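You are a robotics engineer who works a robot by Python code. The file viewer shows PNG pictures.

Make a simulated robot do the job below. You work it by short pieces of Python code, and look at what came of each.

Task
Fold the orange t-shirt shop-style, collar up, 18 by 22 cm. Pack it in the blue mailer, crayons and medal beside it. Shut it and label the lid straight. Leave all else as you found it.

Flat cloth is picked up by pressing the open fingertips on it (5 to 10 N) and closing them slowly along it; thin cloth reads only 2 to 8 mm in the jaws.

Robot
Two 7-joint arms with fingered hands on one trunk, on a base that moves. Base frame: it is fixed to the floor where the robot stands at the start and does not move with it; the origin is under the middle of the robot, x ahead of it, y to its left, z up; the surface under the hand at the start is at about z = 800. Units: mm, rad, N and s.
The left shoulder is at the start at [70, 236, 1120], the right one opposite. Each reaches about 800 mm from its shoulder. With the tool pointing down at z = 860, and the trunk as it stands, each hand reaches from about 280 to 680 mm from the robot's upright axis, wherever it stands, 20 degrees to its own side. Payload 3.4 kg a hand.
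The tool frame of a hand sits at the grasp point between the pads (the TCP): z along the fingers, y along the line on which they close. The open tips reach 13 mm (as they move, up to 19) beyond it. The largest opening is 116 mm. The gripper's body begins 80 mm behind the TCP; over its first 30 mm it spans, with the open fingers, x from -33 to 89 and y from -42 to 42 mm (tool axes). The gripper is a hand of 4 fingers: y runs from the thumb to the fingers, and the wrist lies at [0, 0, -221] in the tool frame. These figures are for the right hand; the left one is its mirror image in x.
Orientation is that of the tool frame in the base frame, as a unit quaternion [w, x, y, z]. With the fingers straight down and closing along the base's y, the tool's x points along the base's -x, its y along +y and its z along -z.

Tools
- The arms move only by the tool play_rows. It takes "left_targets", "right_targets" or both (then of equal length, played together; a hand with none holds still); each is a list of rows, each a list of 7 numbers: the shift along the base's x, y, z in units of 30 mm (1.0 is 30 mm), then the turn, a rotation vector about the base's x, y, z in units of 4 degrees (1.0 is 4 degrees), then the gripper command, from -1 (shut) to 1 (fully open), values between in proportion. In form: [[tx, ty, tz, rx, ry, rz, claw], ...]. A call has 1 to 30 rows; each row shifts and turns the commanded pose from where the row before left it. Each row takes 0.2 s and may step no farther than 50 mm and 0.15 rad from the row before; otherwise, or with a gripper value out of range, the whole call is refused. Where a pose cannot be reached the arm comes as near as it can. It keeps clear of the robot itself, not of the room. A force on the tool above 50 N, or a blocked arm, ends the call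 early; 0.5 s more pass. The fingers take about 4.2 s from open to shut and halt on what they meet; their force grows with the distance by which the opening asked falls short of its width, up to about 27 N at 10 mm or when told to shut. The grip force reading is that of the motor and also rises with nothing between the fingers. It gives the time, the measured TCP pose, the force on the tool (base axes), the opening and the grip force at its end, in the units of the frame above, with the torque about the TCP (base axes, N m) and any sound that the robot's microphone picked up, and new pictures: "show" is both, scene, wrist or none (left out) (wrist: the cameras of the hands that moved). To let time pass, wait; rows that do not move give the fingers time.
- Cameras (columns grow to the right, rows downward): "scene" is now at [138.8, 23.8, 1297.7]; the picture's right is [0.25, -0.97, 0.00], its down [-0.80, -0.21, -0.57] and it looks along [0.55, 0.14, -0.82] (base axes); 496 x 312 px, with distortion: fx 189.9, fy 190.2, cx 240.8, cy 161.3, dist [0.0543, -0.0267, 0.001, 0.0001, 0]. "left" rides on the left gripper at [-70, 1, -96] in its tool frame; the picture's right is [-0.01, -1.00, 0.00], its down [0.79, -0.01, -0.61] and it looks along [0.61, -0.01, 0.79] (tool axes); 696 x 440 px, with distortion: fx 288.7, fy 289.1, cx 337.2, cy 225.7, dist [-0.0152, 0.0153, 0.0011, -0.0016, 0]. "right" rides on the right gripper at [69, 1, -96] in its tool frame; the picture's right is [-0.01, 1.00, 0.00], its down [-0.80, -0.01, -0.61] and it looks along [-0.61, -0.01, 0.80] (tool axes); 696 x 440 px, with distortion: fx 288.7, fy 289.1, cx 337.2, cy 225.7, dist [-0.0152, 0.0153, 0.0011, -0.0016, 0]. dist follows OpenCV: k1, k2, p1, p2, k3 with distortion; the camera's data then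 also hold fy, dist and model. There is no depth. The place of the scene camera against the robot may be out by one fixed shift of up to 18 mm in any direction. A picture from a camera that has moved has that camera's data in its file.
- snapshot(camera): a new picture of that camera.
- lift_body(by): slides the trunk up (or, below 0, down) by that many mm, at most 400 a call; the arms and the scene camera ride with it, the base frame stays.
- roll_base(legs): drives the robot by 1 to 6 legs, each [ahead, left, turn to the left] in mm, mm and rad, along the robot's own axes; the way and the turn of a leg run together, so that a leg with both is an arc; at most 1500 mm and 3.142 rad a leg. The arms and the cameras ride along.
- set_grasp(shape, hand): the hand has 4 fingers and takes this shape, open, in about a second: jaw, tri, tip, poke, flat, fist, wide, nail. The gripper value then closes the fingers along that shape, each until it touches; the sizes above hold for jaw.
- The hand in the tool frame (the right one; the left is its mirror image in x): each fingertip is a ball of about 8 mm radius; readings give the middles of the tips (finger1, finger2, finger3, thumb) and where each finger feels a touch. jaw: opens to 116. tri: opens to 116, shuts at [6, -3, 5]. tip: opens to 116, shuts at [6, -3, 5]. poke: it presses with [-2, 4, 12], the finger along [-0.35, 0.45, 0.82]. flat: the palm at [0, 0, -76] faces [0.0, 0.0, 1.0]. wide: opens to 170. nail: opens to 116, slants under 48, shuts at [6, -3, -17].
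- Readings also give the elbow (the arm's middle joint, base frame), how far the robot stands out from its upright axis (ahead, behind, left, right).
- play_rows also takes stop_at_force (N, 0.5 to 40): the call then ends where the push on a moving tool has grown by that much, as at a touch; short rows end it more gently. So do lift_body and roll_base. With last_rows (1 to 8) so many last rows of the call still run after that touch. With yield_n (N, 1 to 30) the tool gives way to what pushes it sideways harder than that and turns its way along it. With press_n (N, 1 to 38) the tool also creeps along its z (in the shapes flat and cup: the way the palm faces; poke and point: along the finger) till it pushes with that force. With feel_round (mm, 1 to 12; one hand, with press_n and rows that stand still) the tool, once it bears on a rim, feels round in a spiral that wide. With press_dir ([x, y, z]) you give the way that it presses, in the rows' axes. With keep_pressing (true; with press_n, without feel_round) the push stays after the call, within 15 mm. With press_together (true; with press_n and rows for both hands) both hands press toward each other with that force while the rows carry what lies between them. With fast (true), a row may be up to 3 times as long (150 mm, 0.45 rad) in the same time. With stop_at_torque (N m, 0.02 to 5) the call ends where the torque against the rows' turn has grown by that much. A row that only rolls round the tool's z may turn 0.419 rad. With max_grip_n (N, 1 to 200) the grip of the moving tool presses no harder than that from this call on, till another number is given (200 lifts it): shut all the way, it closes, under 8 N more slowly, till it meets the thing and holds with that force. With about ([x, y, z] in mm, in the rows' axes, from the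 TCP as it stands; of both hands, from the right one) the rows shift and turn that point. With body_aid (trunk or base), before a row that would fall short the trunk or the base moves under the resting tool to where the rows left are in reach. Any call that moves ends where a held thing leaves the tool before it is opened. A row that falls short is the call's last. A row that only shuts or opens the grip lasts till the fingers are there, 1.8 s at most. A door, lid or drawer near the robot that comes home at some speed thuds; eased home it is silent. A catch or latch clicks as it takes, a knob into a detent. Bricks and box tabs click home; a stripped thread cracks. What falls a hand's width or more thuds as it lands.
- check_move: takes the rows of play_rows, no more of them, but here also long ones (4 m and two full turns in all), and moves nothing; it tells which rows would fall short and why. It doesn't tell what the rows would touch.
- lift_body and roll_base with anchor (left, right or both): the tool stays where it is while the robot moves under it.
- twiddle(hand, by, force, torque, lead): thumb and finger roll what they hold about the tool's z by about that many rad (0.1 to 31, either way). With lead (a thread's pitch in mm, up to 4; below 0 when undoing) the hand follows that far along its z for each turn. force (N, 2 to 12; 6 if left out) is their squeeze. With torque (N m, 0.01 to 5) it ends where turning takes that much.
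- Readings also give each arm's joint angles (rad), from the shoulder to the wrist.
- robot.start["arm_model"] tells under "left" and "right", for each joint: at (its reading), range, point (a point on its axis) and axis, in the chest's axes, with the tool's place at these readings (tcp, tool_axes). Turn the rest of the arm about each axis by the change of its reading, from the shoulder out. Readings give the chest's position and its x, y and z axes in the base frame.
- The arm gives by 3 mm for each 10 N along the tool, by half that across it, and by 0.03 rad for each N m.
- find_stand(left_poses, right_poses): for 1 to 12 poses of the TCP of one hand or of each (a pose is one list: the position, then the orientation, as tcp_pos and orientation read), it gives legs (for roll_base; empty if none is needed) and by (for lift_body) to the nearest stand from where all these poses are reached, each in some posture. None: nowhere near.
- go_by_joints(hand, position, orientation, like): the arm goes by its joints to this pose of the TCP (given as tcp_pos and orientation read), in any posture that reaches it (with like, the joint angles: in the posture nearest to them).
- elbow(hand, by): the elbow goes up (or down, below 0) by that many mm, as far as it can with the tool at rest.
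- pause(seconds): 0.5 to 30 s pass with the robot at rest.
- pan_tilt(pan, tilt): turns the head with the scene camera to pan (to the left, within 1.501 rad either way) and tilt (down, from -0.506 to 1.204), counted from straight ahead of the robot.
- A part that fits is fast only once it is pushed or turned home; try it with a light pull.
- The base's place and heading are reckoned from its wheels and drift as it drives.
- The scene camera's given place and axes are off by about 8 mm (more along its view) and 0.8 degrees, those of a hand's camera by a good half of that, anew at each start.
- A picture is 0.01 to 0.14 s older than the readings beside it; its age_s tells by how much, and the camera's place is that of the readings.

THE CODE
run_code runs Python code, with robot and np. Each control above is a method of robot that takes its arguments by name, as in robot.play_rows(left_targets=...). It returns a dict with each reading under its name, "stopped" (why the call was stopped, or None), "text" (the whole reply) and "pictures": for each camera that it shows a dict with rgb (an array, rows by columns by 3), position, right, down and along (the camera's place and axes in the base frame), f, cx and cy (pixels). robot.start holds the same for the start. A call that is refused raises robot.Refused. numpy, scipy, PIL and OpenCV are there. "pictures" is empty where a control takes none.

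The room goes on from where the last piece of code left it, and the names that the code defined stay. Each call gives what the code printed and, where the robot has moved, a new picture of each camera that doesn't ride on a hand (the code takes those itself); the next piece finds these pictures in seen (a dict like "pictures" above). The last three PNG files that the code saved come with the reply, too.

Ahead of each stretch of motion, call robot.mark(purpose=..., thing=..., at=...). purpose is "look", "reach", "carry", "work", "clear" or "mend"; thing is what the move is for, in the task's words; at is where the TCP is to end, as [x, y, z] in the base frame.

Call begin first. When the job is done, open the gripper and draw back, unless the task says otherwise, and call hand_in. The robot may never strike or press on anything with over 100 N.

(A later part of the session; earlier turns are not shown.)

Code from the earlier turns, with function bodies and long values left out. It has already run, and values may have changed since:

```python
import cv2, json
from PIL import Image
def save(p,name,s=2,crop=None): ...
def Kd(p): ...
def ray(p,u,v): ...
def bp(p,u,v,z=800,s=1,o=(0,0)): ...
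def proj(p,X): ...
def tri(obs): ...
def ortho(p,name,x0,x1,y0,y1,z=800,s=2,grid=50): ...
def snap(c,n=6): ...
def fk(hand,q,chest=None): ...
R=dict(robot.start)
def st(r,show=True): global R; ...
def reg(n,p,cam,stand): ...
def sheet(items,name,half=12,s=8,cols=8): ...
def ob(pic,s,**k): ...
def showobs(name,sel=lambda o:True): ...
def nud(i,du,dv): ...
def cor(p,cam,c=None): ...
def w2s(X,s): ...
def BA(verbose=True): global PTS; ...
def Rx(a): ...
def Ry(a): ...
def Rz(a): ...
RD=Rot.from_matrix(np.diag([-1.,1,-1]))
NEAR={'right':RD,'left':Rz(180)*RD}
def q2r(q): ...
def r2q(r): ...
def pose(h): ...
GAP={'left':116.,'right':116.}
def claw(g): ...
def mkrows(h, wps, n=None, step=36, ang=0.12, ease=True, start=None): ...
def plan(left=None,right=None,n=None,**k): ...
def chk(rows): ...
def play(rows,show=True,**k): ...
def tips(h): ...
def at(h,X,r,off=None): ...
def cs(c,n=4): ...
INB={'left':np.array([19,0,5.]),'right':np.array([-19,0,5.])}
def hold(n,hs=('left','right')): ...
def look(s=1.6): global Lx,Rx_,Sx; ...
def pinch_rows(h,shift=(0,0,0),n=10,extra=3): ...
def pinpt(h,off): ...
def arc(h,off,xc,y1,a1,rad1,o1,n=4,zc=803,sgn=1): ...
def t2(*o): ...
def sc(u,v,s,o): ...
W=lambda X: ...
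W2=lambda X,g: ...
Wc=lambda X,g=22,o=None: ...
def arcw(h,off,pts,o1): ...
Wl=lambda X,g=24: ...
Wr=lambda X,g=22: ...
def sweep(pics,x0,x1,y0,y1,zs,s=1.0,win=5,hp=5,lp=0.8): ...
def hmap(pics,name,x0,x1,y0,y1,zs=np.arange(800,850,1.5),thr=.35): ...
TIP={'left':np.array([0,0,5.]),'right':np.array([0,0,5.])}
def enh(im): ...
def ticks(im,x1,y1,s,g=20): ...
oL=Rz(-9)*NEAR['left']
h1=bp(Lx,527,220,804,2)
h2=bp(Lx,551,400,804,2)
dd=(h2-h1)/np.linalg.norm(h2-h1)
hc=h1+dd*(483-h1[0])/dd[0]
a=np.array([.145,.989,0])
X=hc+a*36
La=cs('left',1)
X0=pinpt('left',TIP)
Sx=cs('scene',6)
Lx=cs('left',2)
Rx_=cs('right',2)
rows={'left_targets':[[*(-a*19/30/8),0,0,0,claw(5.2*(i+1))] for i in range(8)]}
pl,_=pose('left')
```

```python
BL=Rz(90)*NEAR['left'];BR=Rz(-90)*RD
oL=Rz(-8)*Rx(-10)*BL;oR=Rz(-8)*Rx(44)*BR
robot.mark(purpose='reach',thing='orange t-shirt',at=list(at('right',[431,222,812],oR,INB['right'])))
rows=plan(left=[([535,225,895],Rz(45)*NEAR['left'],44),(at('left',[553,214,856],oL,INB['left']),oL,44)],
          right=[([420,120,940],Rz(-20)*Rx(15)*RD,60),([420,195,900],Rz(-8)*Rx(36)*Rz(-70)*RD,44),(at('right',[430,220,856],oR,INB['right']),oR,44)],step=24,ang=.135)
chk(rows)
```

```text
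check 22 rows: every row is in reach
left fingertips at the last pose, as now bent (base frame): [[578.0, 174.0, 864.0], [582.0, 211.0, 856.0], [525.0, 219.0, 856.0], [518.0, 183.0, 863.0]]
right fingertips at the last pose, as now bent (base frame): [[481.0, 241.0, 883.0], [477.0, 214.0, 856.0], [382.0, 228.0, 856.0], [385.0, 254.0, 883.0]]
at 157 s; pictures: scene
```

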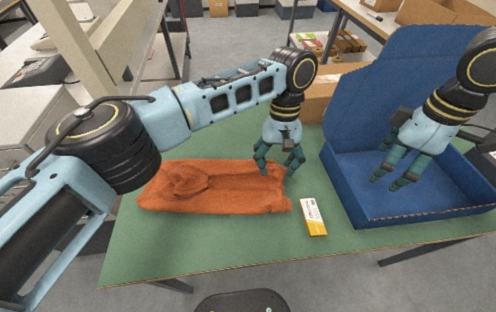

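```python
rows=plan(left=[([545,225,895],Rz(45)*NEAR['left'],42),(at('left',[557,214,856],oL,INB['left']),oL,40)],
          right=[([410,110,940],Rz(-20)*Rx(15)*RD,56),([410,190,900],Rz(-8)*Rx(36)*Rz(-70)*RD,40),(at('right',[426,221,856],oR,INB['right']),oR,40)],step=24,ang=.135)
play(rows)
look(2);save(Sx,'a.png',6,(200,90,380,240))
```

```text
t 162.5 stopped None base [77.9, 368.7, 0.004] chest [80.7, 366.5, 1120.0]
  left [555.0, 196.6, 864.4] [0.054, 0.753, 0.652, -0.069] F [1.4, -0.2, -0.5] gap 40.9 gf 0.1 q [1.46, -0.31, -1.52, 0.8, 1.54, -1.41, 0.95] el [398.0, 495.0, 1093.0]
  right [426.9, 231.7, 872.7] [-0.246, 0.703, 0.605, 0.282] F [-2.3, -0.8, 0.4] gap 40.7 gf 0.1 q [1.21, 1.47, -1.54, 2.36, 1.83, -0.74, 0.79] el [201.1, -137.0, 1102.0]
  > left joints allow a turn about the tool's z of: [3.84, -1.92]
  > right joints allow a turn about the tool's z of: [2.094, -3.665]
at 163 s; pictures: scene, b.png, c.png, a.png
```

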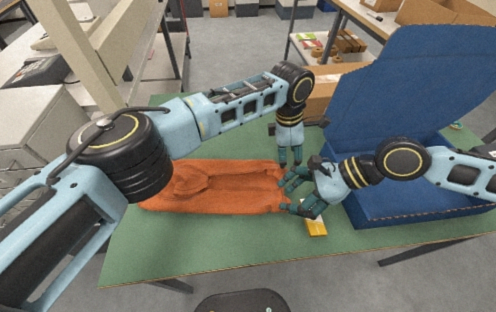

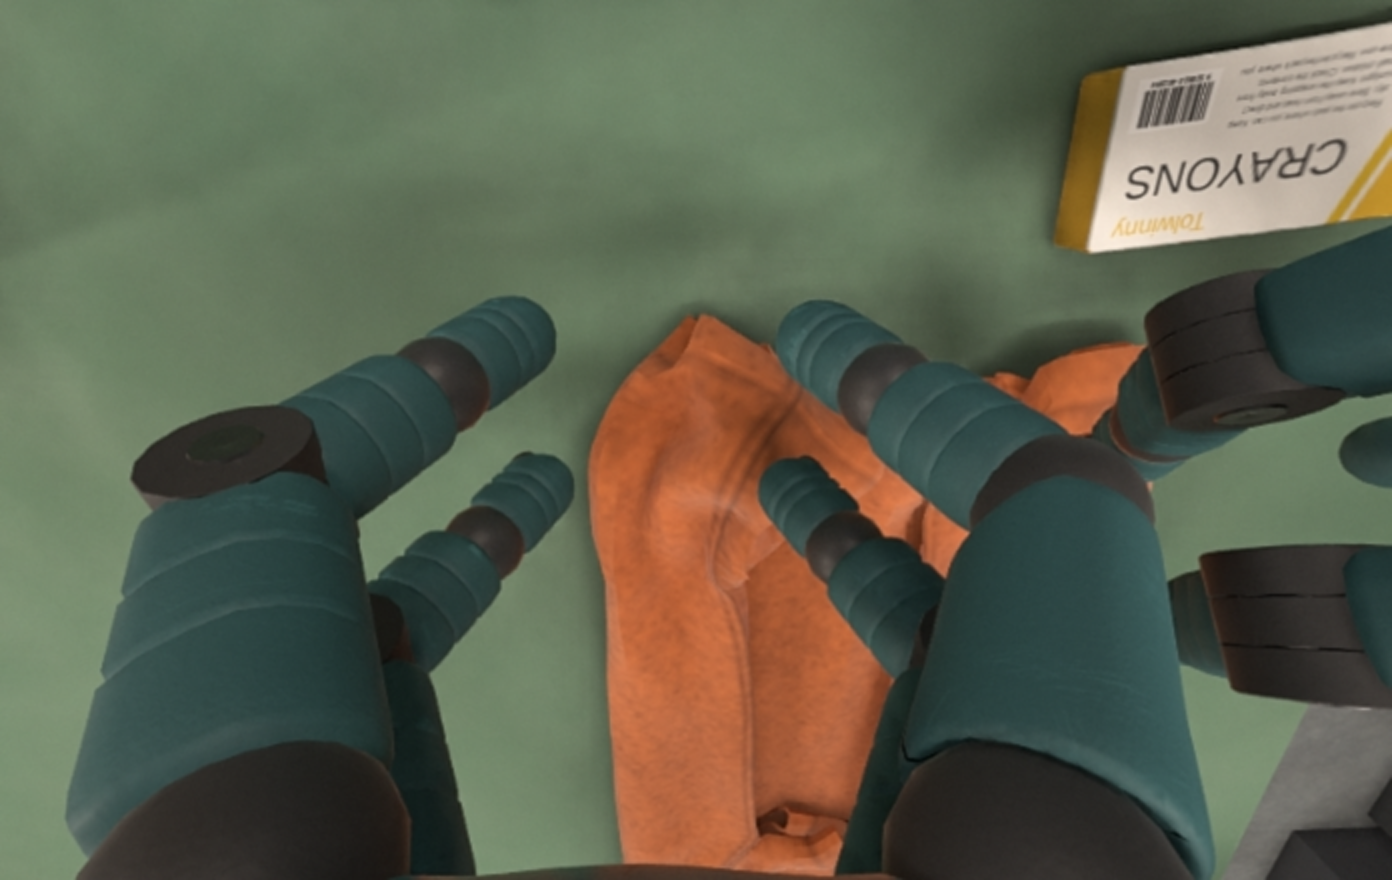

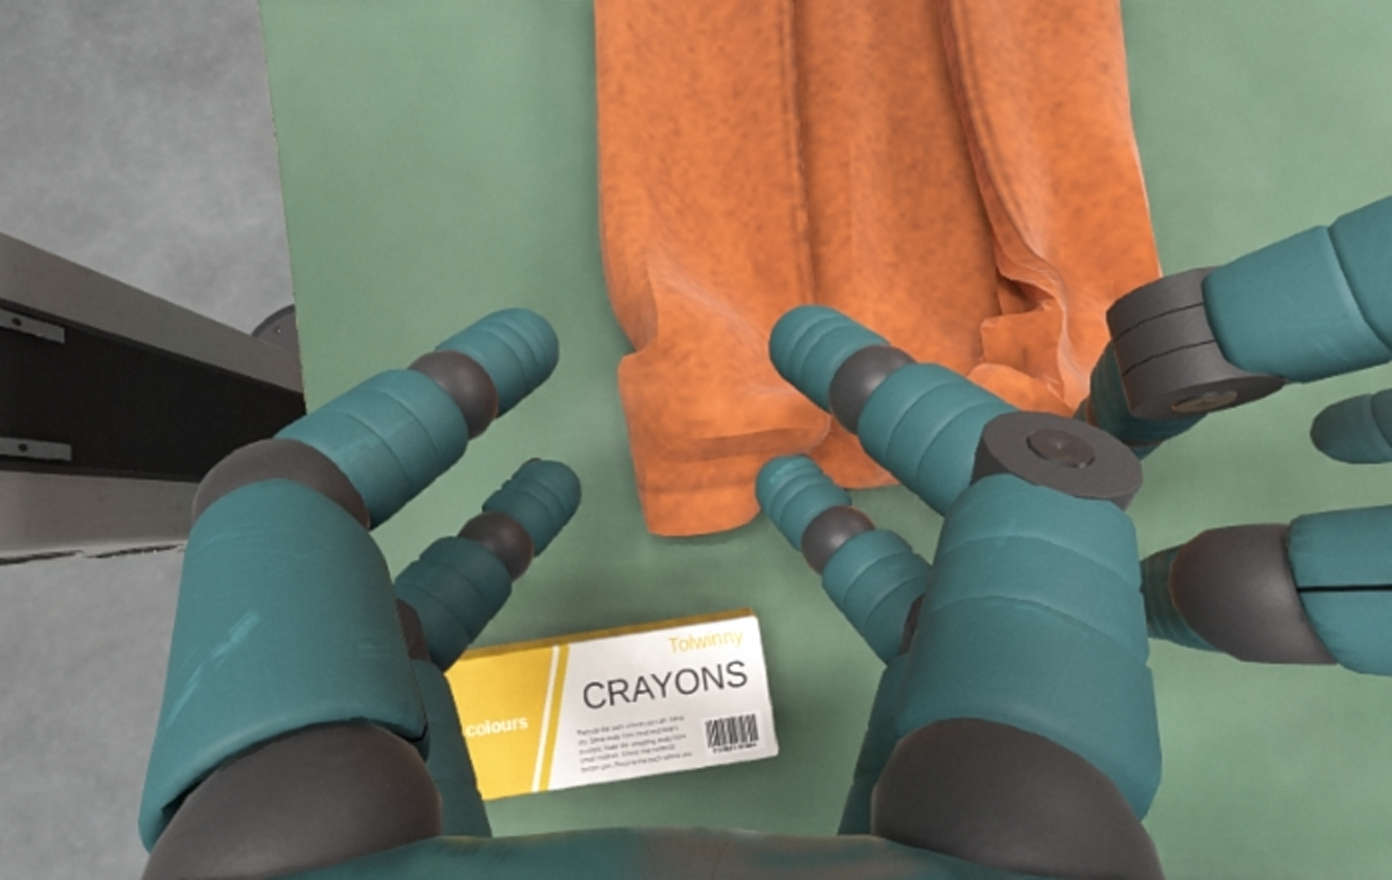

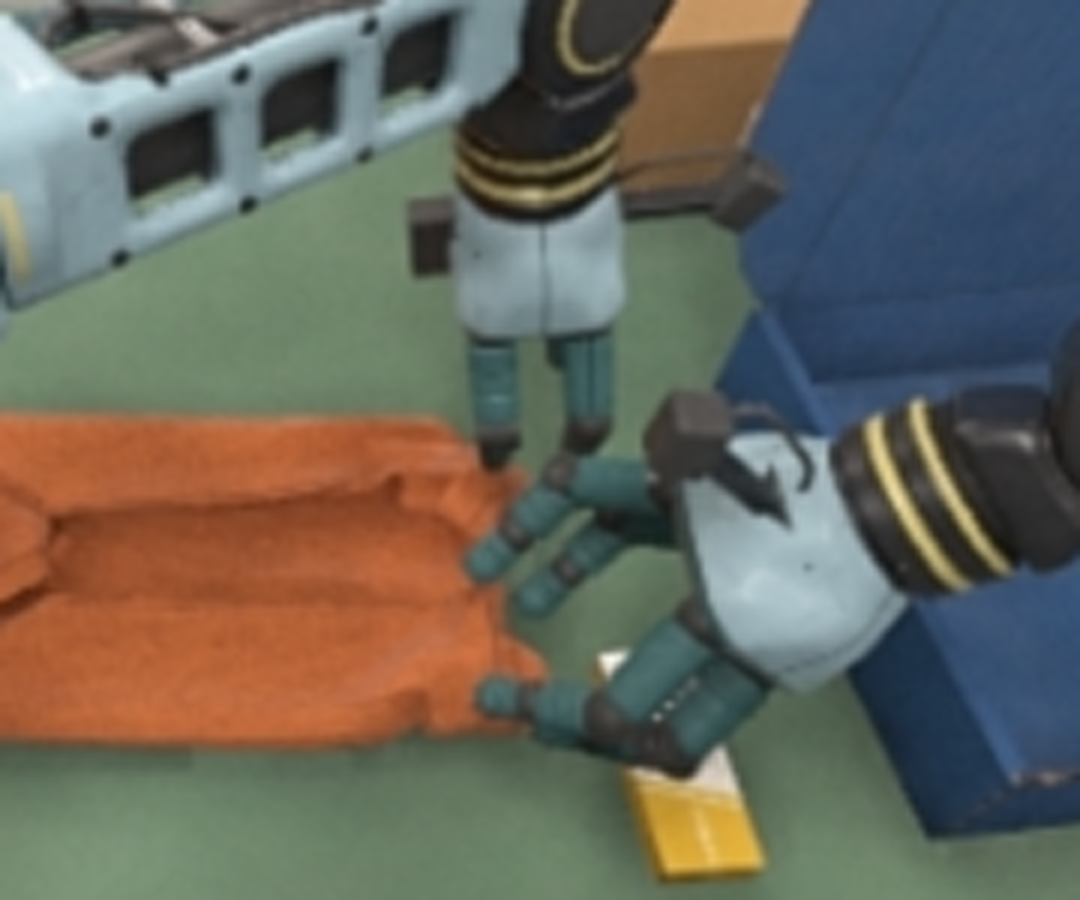

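```python
def overlay(p,pts,name,s=3,crop=(200,110,480,330),r=None):
    im=cv2.resize(np.ascontiguousarray(p['rgb'][crop[1]:crop[3],crop[0]:crop[2]]),None,fx=s,fy=s,interpolation=cv2.INTER_CUBIC)
    for X in pts:
        u,v=proj(p,np.array(X,float));u=(u-crop[0]+.5)*s;v=(v-crop[1]+.5)*s
        rr=int((r or 2)*p['f']/np.linalg.norm(np.array(X)-p['position'])*s)
        cv2.circle(im,(int(u),int(v)),max(rr,2),(255,255,255),1)
    if name: Image.fromarray(im).save(name)
    return im
b=np.array([.99,-.139,0])
XL=np.array([555,211,812.]);XR=np.array([429,222,812.])
i1=overlay(Lx,[XL+28*b,XL-28*b],None,r=8,s=2.6);i2=overlay(Rx_,[XR+28*b,XR-28*b],None,r=8,s=2.6)
Image.fromarray(np.hstack([i1,i2])).save('a.png')
print(tri([(Lx,700,316,2),(Sx,*sc(522,478,6,(200,90)))]),bp(Rx_,648,532,812,2),bp(Rx_,755,520,818,2),bp(Lx,590,460,815,2))
```

```text
(array([545. , 190.2, 808. ]), [0.7, 0.7]) [415.9 213.  812. ] [448.3 211.3 818. ] [582.7 227.  815. ]
at 163 s; pictures: a.png
```

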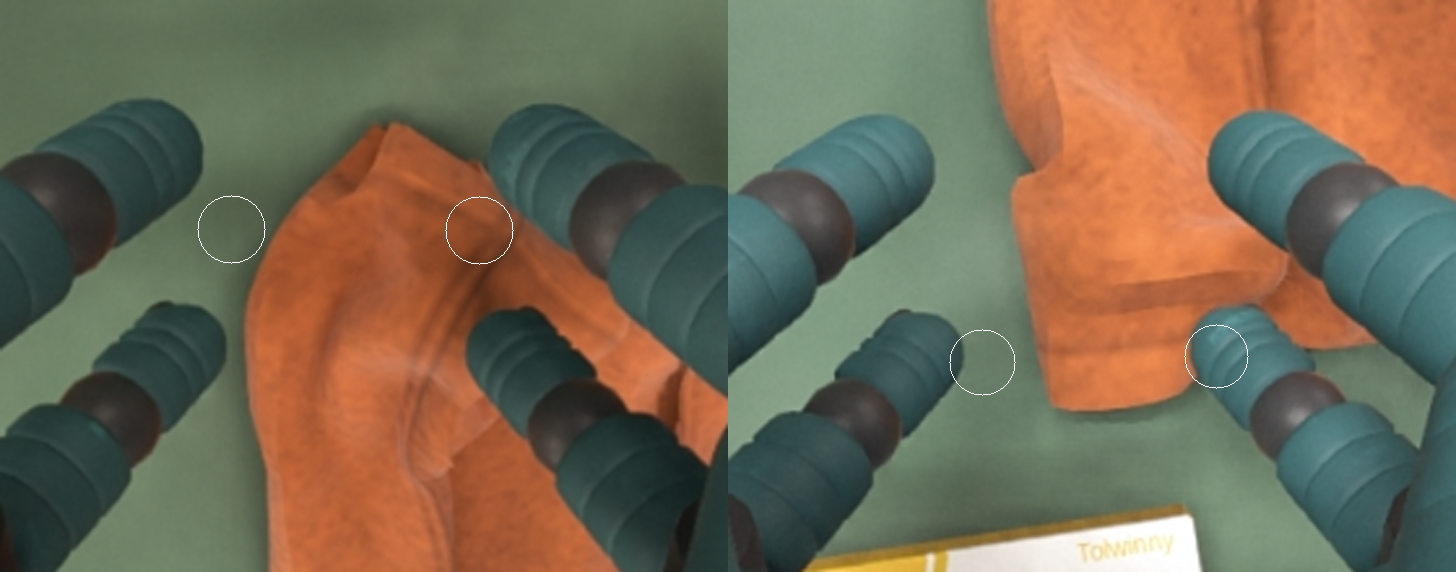

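```python
XL=np.array([556,215,812.]);XR=np.array([431,227,812.])
play(plan(left=[(at('left',XL+[0,0,20],oL,INB['left']),oL,40),(at('left',XL,oL,INB['left']),oL,40)],right=[(at('right',XR+[0,0,20],oR,INB['right']),oR,40),(at('right',XR,oR,INB['right']),oR,40)],step=12),False)
print(tips('left'),R['left_force'],tips('right'),R['right_force'])
robot.mark(purpose='work',thing='orange t-shirt',at=[535,590,860])
play(dict(left_targets=pinch_rows('left',n=9,extra=2),right_targets=pinch_rows('right',n=9,extra=2)),False);print(R['left_fingertips'],R['right_fingertips'])
La=cs('left',1);Ra=cs('right',1);save(np.hstack([La['rgb'][110:330,200:480],Ra['rgb'][110:330,200:480]]),'b.png',2.6)
play(plan(left=[(at('left',XL+[1,2,22]+2*b,oL,INB['left']),),(at('left',XL+[2,12,50]+5*b,oL,INB['left']),)],right=[(at('right',XR+[1,2,22]-2*b,oR,INB['right']),),(at('right',XR+[2,12,50]-5*b,oR,INB['right']),)],step=13))
Sx=cs('scene',6);Lx=cs('left',2);Rx_=cs('right',2);save(np.hstack([Lx['rgb'],Rx_['rgb']]),'c.png',1.1);save(Sx,'a.png',6,(130,90,380,240))
```

```text
[[578.4 174.8 820.5]
 [583.5 211.7 813.5]
 [528.1 219.5 814. ]
 [523.3 183.1 819.9]] [0.8, -0.2, 2.5] [[462.4 250.4 840.9]
 [457.6 223.7 813.5]
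 [403.3 231.2 813.5]
 [406.4 258.8 840.7]] [-2.2, -0.3, 3.9]
[[-18.8, 5.8, 7.0], [19.3, 6.4, 6.1], [19.2, -8.9, 6.0], [-19.7, -3.3, 4.4]] [[18.6, 5.3, 6.7], [-18.7, 10.0, 3.2], [-19.0, -6.8, 3.0], [18.8, -3.0, 3.6]]
t 174.9 stopped None base [77.9, 368.7, 0.004] chest [80.8, 366.8, 1119.6]
  left [560.9, 207.8, 867.7] [0.057, 0.751, 0.655, -0.066] F [0.4, -1.0, -1.3] gap 0.0 gf 26.7 q [1.47, -0.26, -1.53, 0.85, 1.56, -1.41, 0.96] el [403.0, 507.0, 1095.0]
  right [429.3, 249.3, 877.9] [-0.244, 0.699, 0.61, 0.282] F [-1.8, -1.3, 0.6] gap 0.0 gf 26.8 q [1.33, 1.42, -1.64, 2.37, 1.78, -0.73, 0.88] el [217.0, -133.0, 1101.0]
  > left joints allow a turn about the tool's z of: [3.84, -1.92]
  > right joints allow a turn about the tool's z of: [2.094, -3.84]
at 175 s; pictures: scene, b.png, c.png, a.png
```

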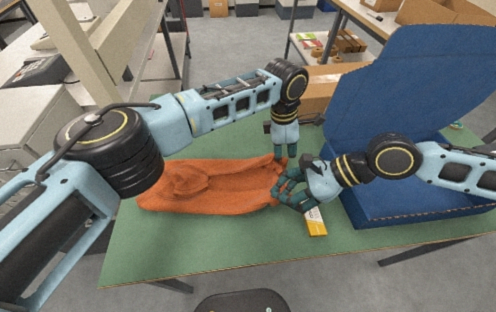

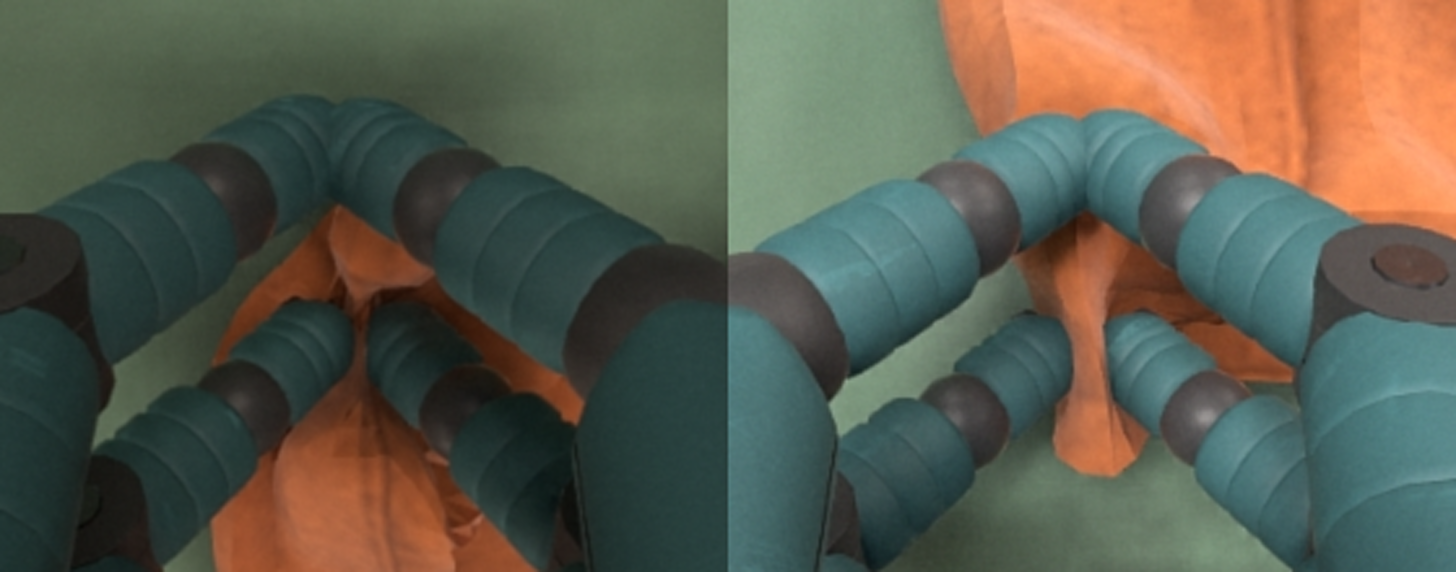

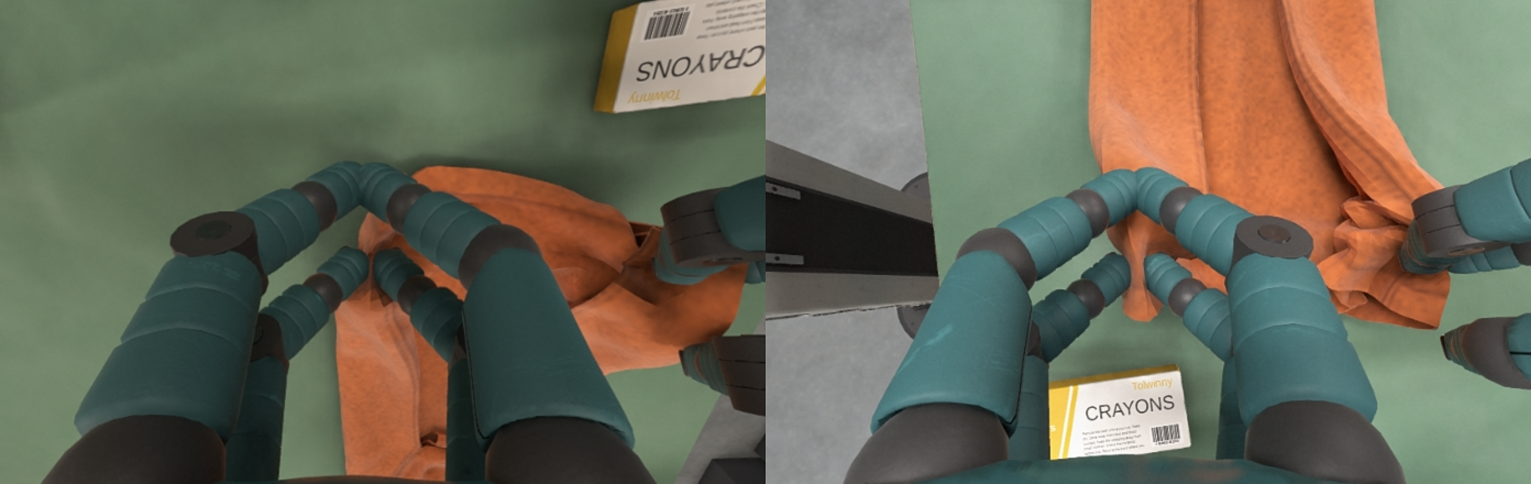

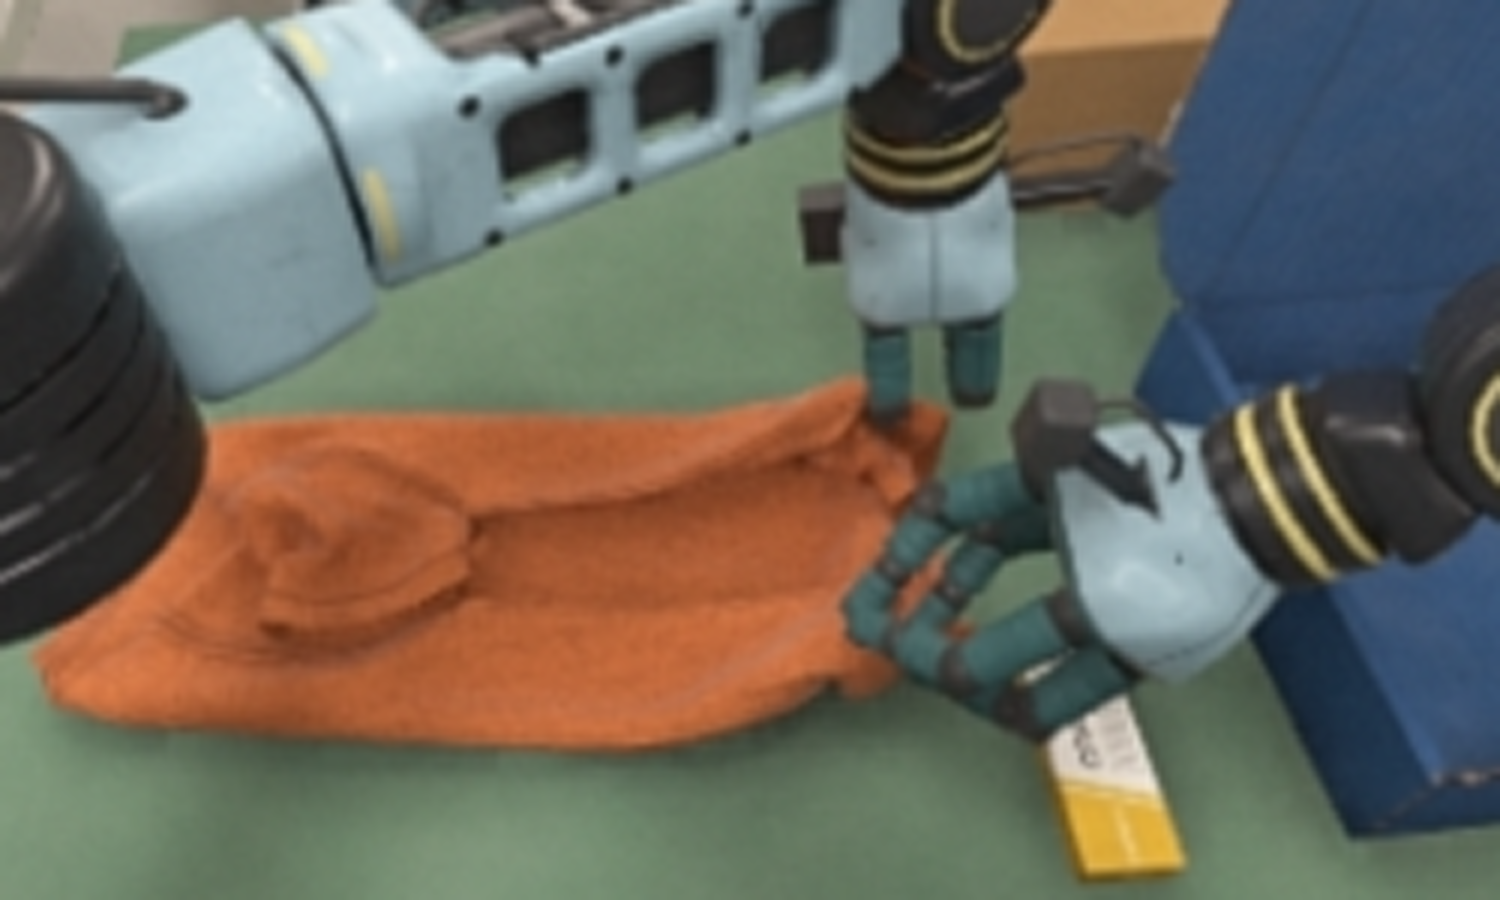

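```python
Hc=np.array([488,205,0.]);a=np.array([.139,.99,0])
def TP(t,s,z): return Hc+a*t+b*s+[0,0,z]
for h in ('left','right'):
    X=pinpt(h,INB)-Hc;print(h,X@a,X@b,X[2])
oR1=Rz(-8)*Rx(30)*BR
wl=arcw('left',INB,[TP(55,77,905),TP(88,82,935),TP(126,90,950)],oL)
wr=arcw('right',INB,[TP(52,-70,905),TP(86,-72,935),TP(124,-68,950)],oR1)
rows=plan(left=wl,right=wr,step=18);chk(rows);play(rows,False)
Sa=cs('scene',4);save(Sa,'b.png',3)
st(robot.roll_base(legs=[[0,150,0]]))
Sx=cs('scene',6);Lx=cs('left',2);Rx_=cs('right',2);save(np.hstack([Lx['rgb'],Rx_['rgb']]),'c.png',1.1);save(Sx,'a.png',3)
for h in ('left','right'):
    X=pinpt(h,INB)-Hc;print(h,X@a,X@b,X[2])
```

```text
left 30.742564858674196 71.72004805947441 859.4758464408958
right 25.446733165926663 -64.19557189038177 861.1413856911802
check 9 rows: every row is in reach
left fingertips at the last pose, as now bent (base frame): [[595.0, 280.0, 955.0], [600.0, 317.0, 950.0], [585.0, 319.0, 950.0], [586.0, 281.0, 957.0]]
right fingertips at the last pose, as now bent (base frame): [[449.0, 370.0, 968.0], [448.0, 335.0, 952.0], [431.0, 338.0, 952.0], [440.0, 370.0, 970.0]]
t 182.1 stopped None base [78.7, 520.0, 0.001] chest [80.9, 519.9, 1120.8]
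  left [591.5, 454.2, 958.6] [0.059, 0.752, 0.653, -0.063] F [0.8, -0.9, -1.0] gap 0.0 gf 27.6 q [1.59, 0.04, -1.4, 1.1, 1.61, -1.59, 0.93] el [420.0, 739.0, 1131.0]
  right [439.6, 504.9, 963.9] [-0.173, 0.726, 0.636, 0.195] F [-1.0, -0.8, 1.1] gap 0.0 gf 27.1 q [1.63, 0.85, -1.51, 2.27, 1.68, -1.1, 1.56] el [351.0, 99.0, 1136.0]
left 278.94680677641657 67.89056370167799 950.4081527933294
right 276.27812535581864 -89.52951157108468 950.0146043224488
at 182 s; pictures: scene, b.png, c.png, a.png
```

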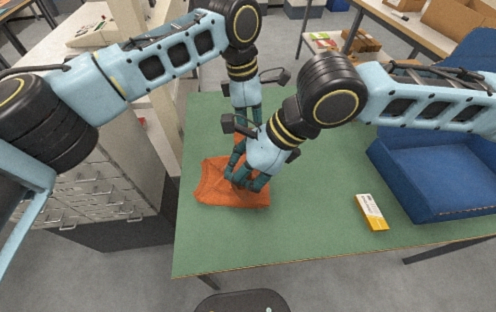

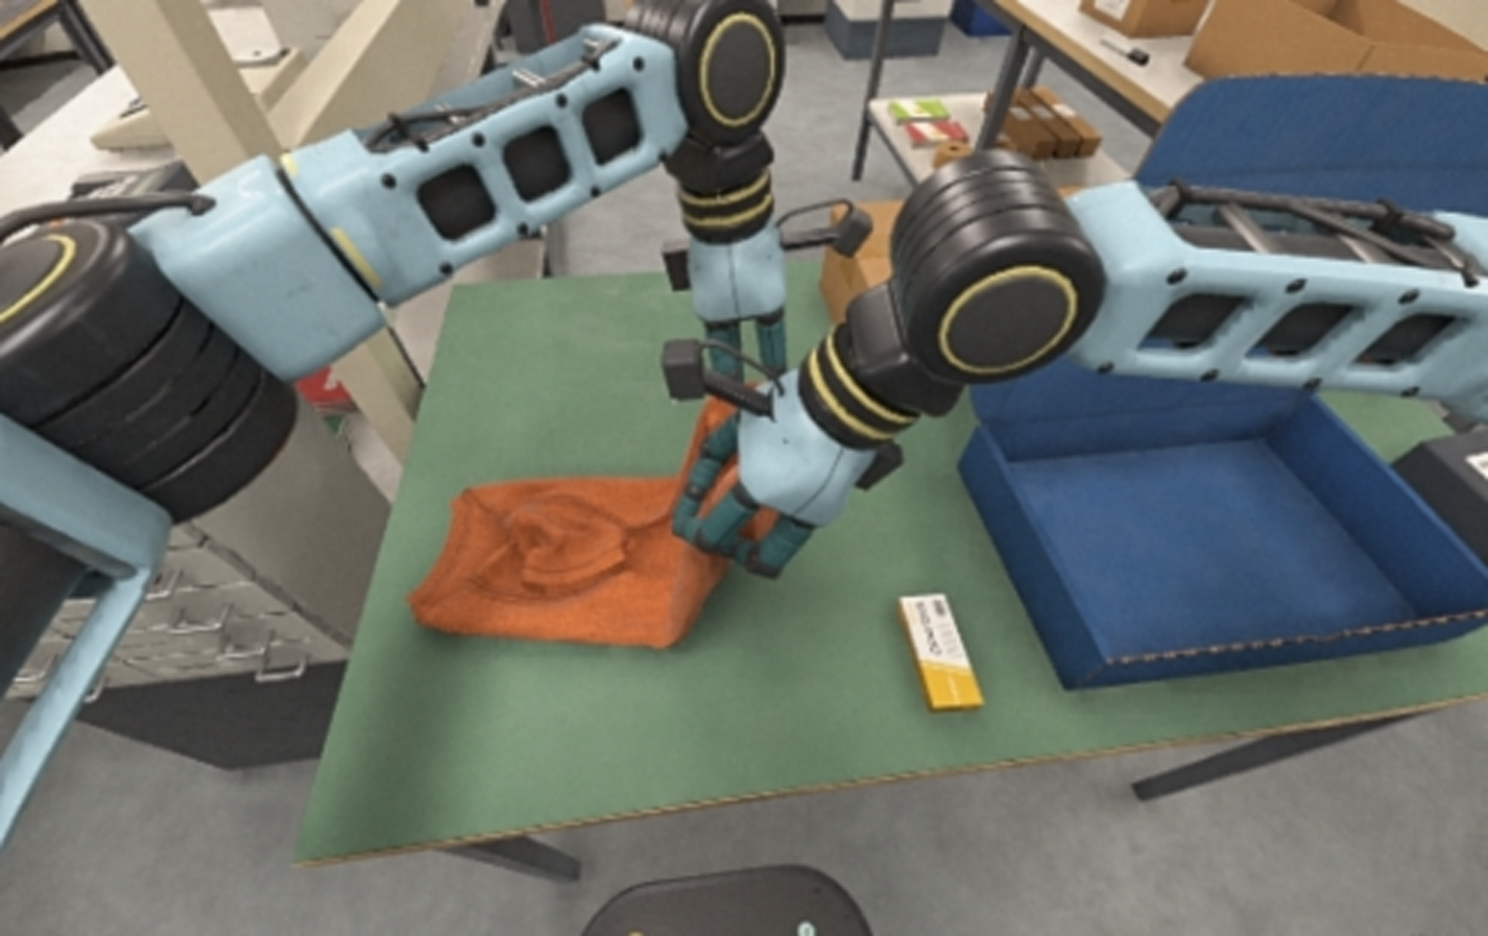

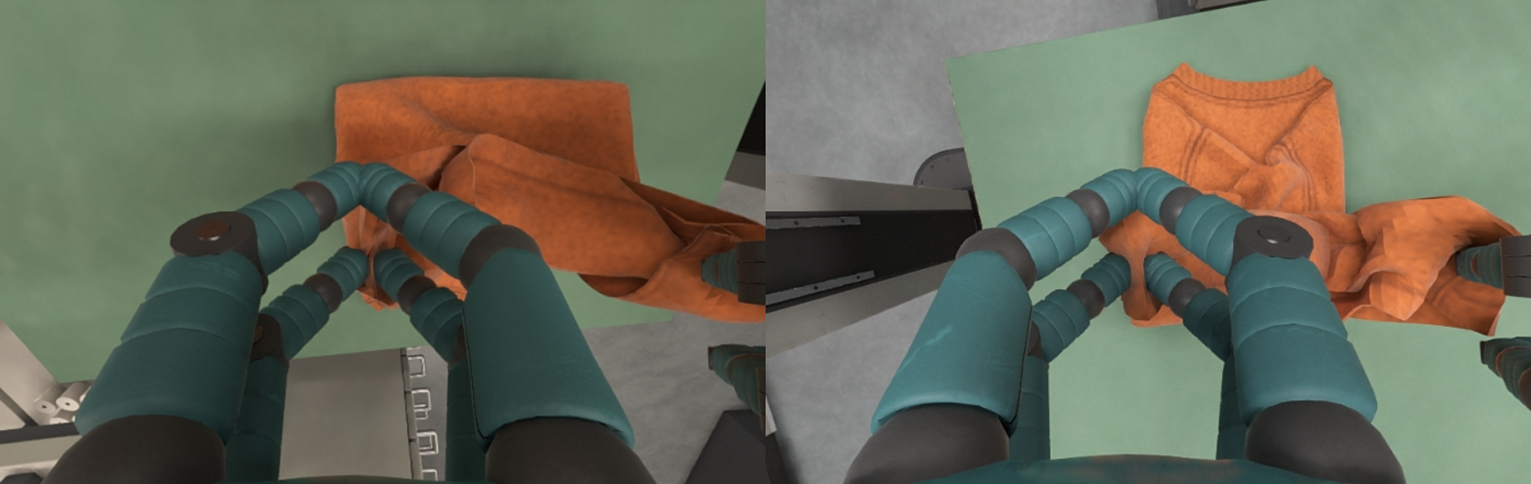

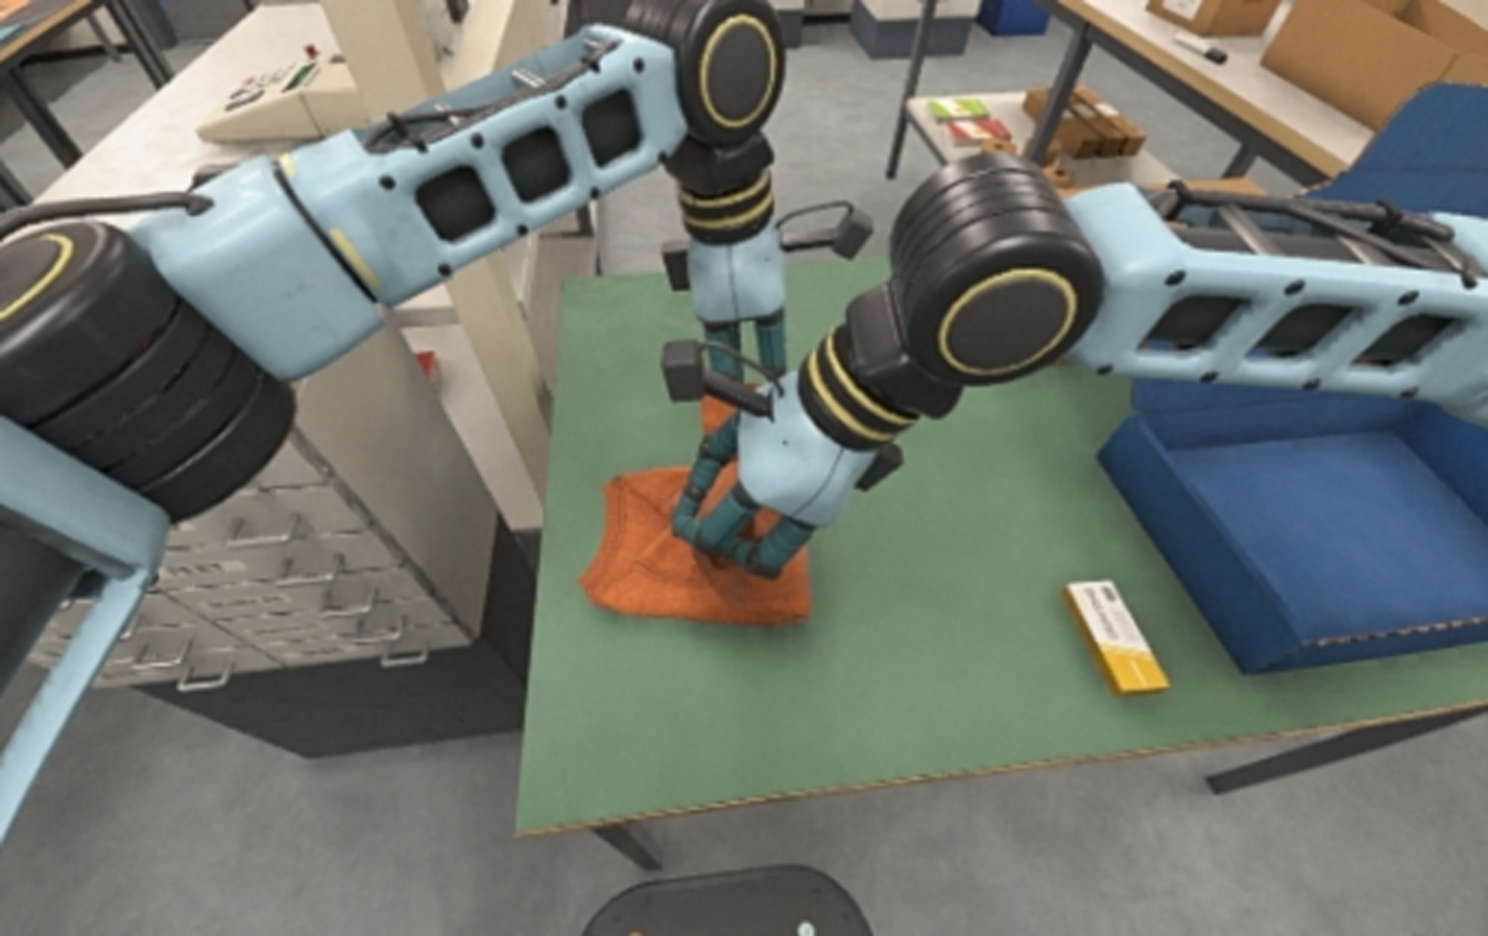

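```python
def ts(X): X=np.array(X)-Hc;return np.round([X@a,X@b,X[2]],1)
f1=bp(Lx,336,88,818,1.1);f2=bp(Lx,630,86,818,1.1);fm=bp(Lx,480,77,818,1.1)
n1=bp(Rx_,1185-765.6,64,812,1.1);n2=bp(Rx_,1316-765.6,66,812,1.1)
print('fold',ts(f1),ts(fm),ts(f2),'neck',ts(n1),ts(n2),'sides',ts(bp(Rx_,1143-765.6,150,814,1.1)),ts(bp(Rx_,1345-765.6,180,814,1.1)))
print('scene',ts(bp(Sx,809,622,815,3)),ts(bp(Sx,580,582,812,3)),ts(bp(Sx,606,485,812,3)))
wl=arcw('left',INB,[TP(310,74,922),TP(334,78,885),TP(343,79,850)],Rz(-8)*Rx(-68)*BL)
wr=arcw('right',INB,[TP(308,-82,922),TP(332,-78,888),TP(340,-77,858)],Rz(-8)*Rx(-26)*BR)
rows=plan(left=wl,right=wr,step=16);chk(rows)
```

```text
fold [214.5  91.5 818. ] [206.5  -7.1 818. ] [ 210.8 -111.1  818. ] neck [416.9 -48.1 812. ] [414.   57.7 812. ] sides [349.4 -82.9 814. ] [323.3  85.7 814. ]
scene [206.6 -89.2 815. ] [416.5 -56.2 812. ] [410.7  56.5 812. ]
check 10 rows: every row is in reach
left fingertips at the last pose, as now bent (base frame): [[617.0, 516.0, 884.0], [619.0, 531.0, 849.0], [604.0, 533.0, 849.0], [608.0, 519.0, 885.0]]
right fingertips at the last pose, as now bent (base frame): [[470.0, 584.0, 840.0], [469.0, 551.0, 860.0], [452.0, 553.0, 860.0], [461.0, 586.0, 842.0]]
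at 184 s; pictures: scene
```

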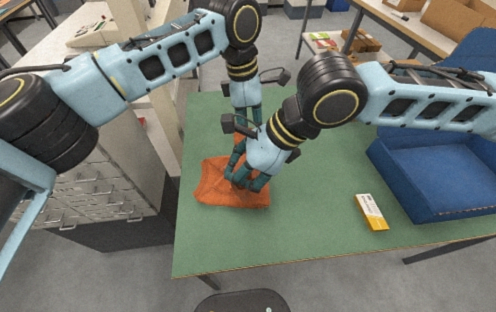

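```python
robot.mark(purpose='work',thing='orange t-shirt',at=list(wl[-1][0]))
play(rows)
Sx=cs('scene',6);Lx=cs('left',2);Rx_=cs('right',2);save(Lx,'b.png',1.6);save(Rx_,'c.png',1.6)
ortho(Sx,'a.png',380,700,330,700,s=3,z=820)
```

```text
t 187.6 stopped None base [78.7, 520.1, 0.001] chest [80.9, 521.0, 1120.2]
  left [613.6, 530.1, 869.2] [0.366, 0.626, 0.544, -0.422] F [-1.6, -0.8, -2.0] gap 0.0 gf 26.6 q [0.93, 0.45, -0.97, 1.11, 2.11, -1.24, 0.11] el [361.0, 854.0, 979.0]
  right [461.6, 570.8, 853.7] [0.147, 0.735, 0.64, -0.171] F [1.1, 0.9, 0.7] gap 0.0 gf 26.4 q [1.64, -0.24, -1.87, 1.23, 1.75, -1.75, 1.58] el [407.0, 378.0, 1130.0]
  > left joints allow a turn about the tool's z of: [3.142, -3.142]
  > right joints allow a turn about the tool's z of: [1.396, -4.538]
at 188 s; pictures: scene, b.png, c.png, a.png
```

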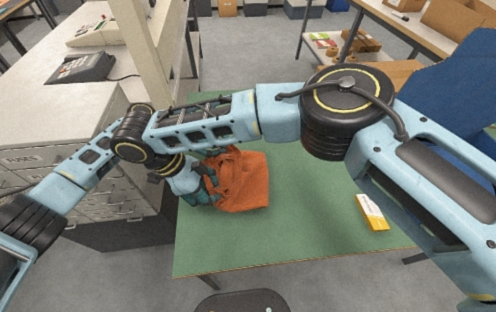

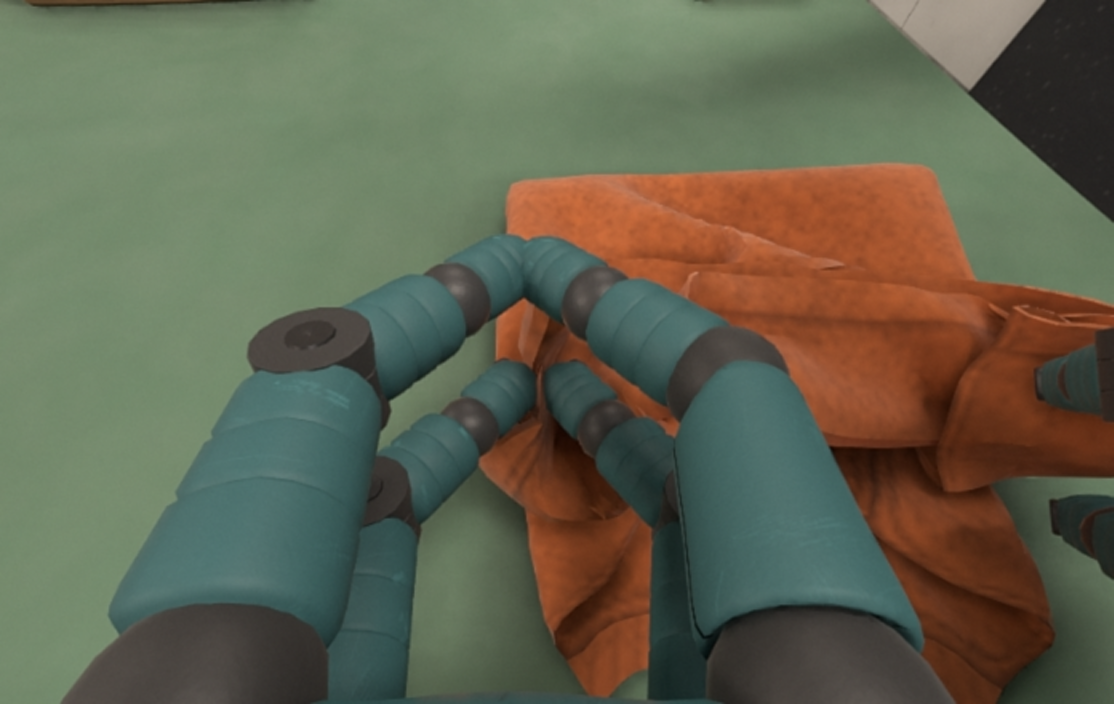

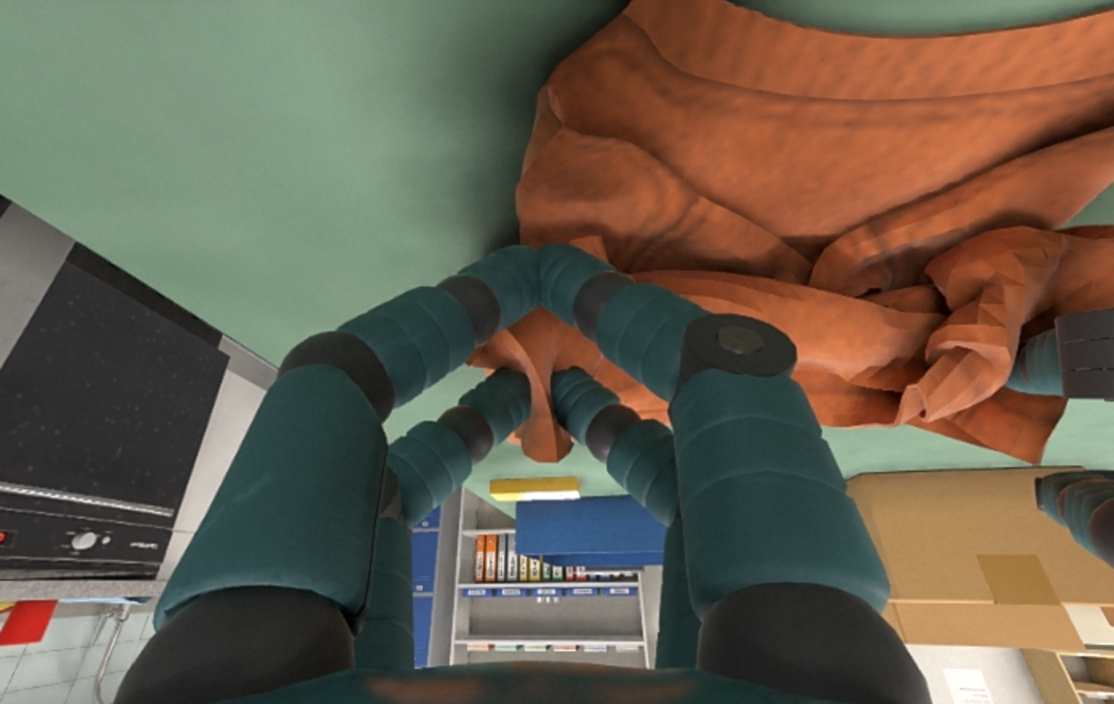

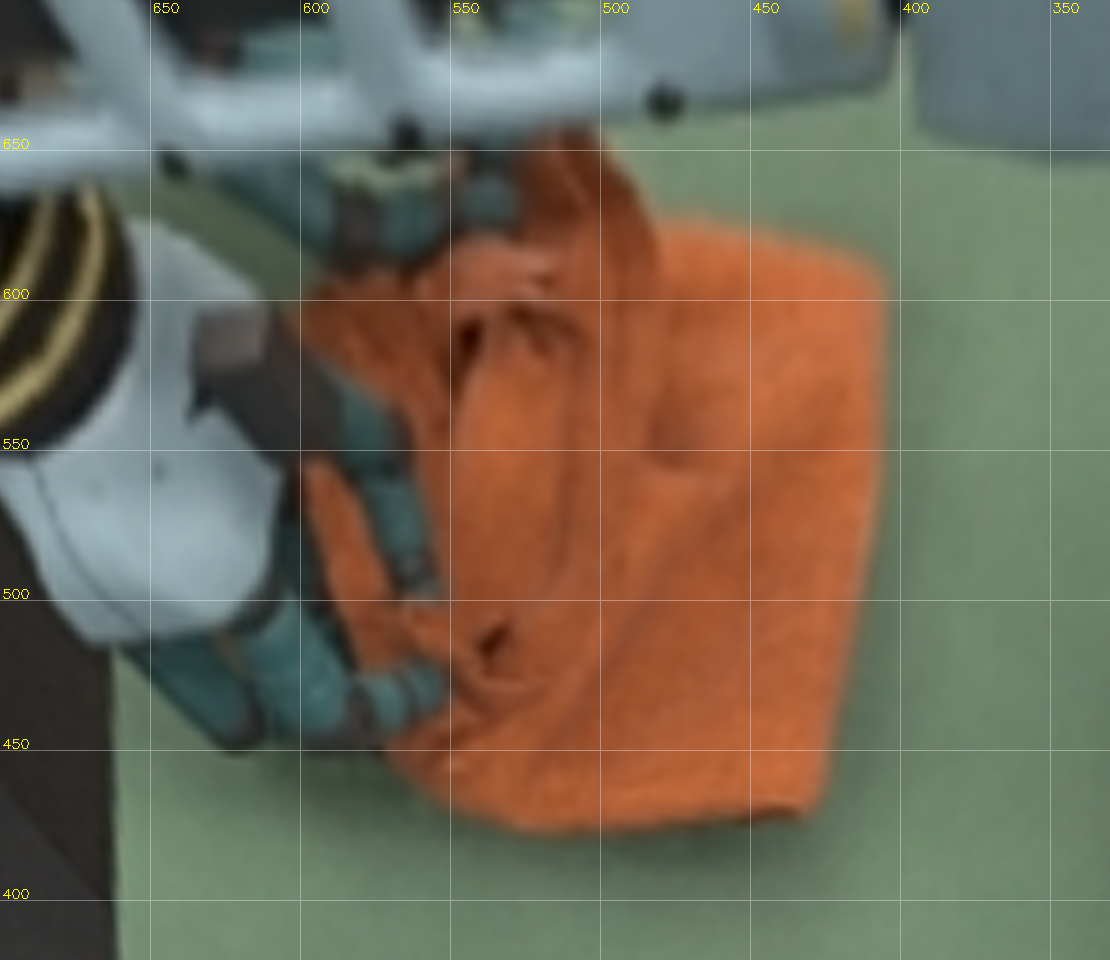

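```python
pl,rl=pose('left');pr,rr=pose('right')
robot.mark(purpose='clear',thing='orange t-shirt',at=[560,600,920])
GAP['left']=GAP['right']=0
play(plan(left=[(pl+a*6+[0,0,-5],None,8),(pl+a*16+[0,0,-5],None,34)],right=[(pr+a*6+[0,0,-3],None,8),(pr+a*16+[0,0,-3],None,34)],n=8,ease=False),False)
oLc=Rz(-8)*Rx(-15)*BL;oRp=Rz(-8)*Rx(30)*BR
rows=plan(left=[(pl+a*35+b*5+[0,0,15],None,36),(TP(375,50,925),Rz(-8)*Rx(-45)*BL,40),(TP(350,5,930),Rz(-8)*Rx(-35)*BL,44)],
          right=[(pr+a*22-b*10+[0,0,40],None,36),(TP(300,-95,945),Rz(-8)*Rx(5)*BR,50),(TP(170,-5,930),oRp,96)],step=24)
chk(rows)
```

```text
check 14 rows: every row is in reach
left fingertips at the last pose, as now bent (base frame): [[564.0, 530.0, 937.0], [568.0, 560.0, 915.0], [519.0, 567.0, 915.0], [514.0, 537.0, 937.0]]
right fingertips at the last pose, as now bent (base frame): [[534.0, 389.0, 935.0], [530.0, 357.0, 916.0], [480.0, 364.0, 916.0], [485.0, 396.0, 935.0]]
at 190 s; pictures: scene
```

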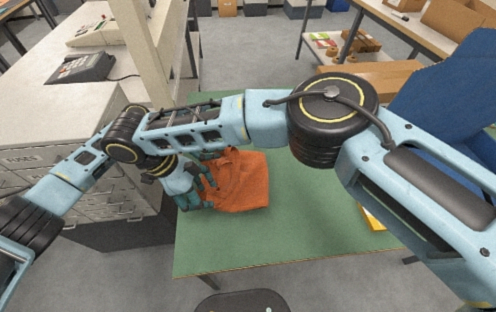

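```python
look()
print(pose('left')[0],pose('right')[0]); print(tips('left'));print(tips('right'))
```

```text
[615.2 545.4 864.4] [464. 586. 851.]
[[638.7 530.4 879.9]
 [639.7 544.3 844.3]
 [591.3 551.  845.2]
 [588.9 537.4 880.9]]
[[491.1 597.2 838.4]
 [486.5 563.5 854.6]
 [436.6 570.3 855.2]
 [442.  603.7 838.9]]
at 190 s; pictures: a.png, b.png, c.png
```

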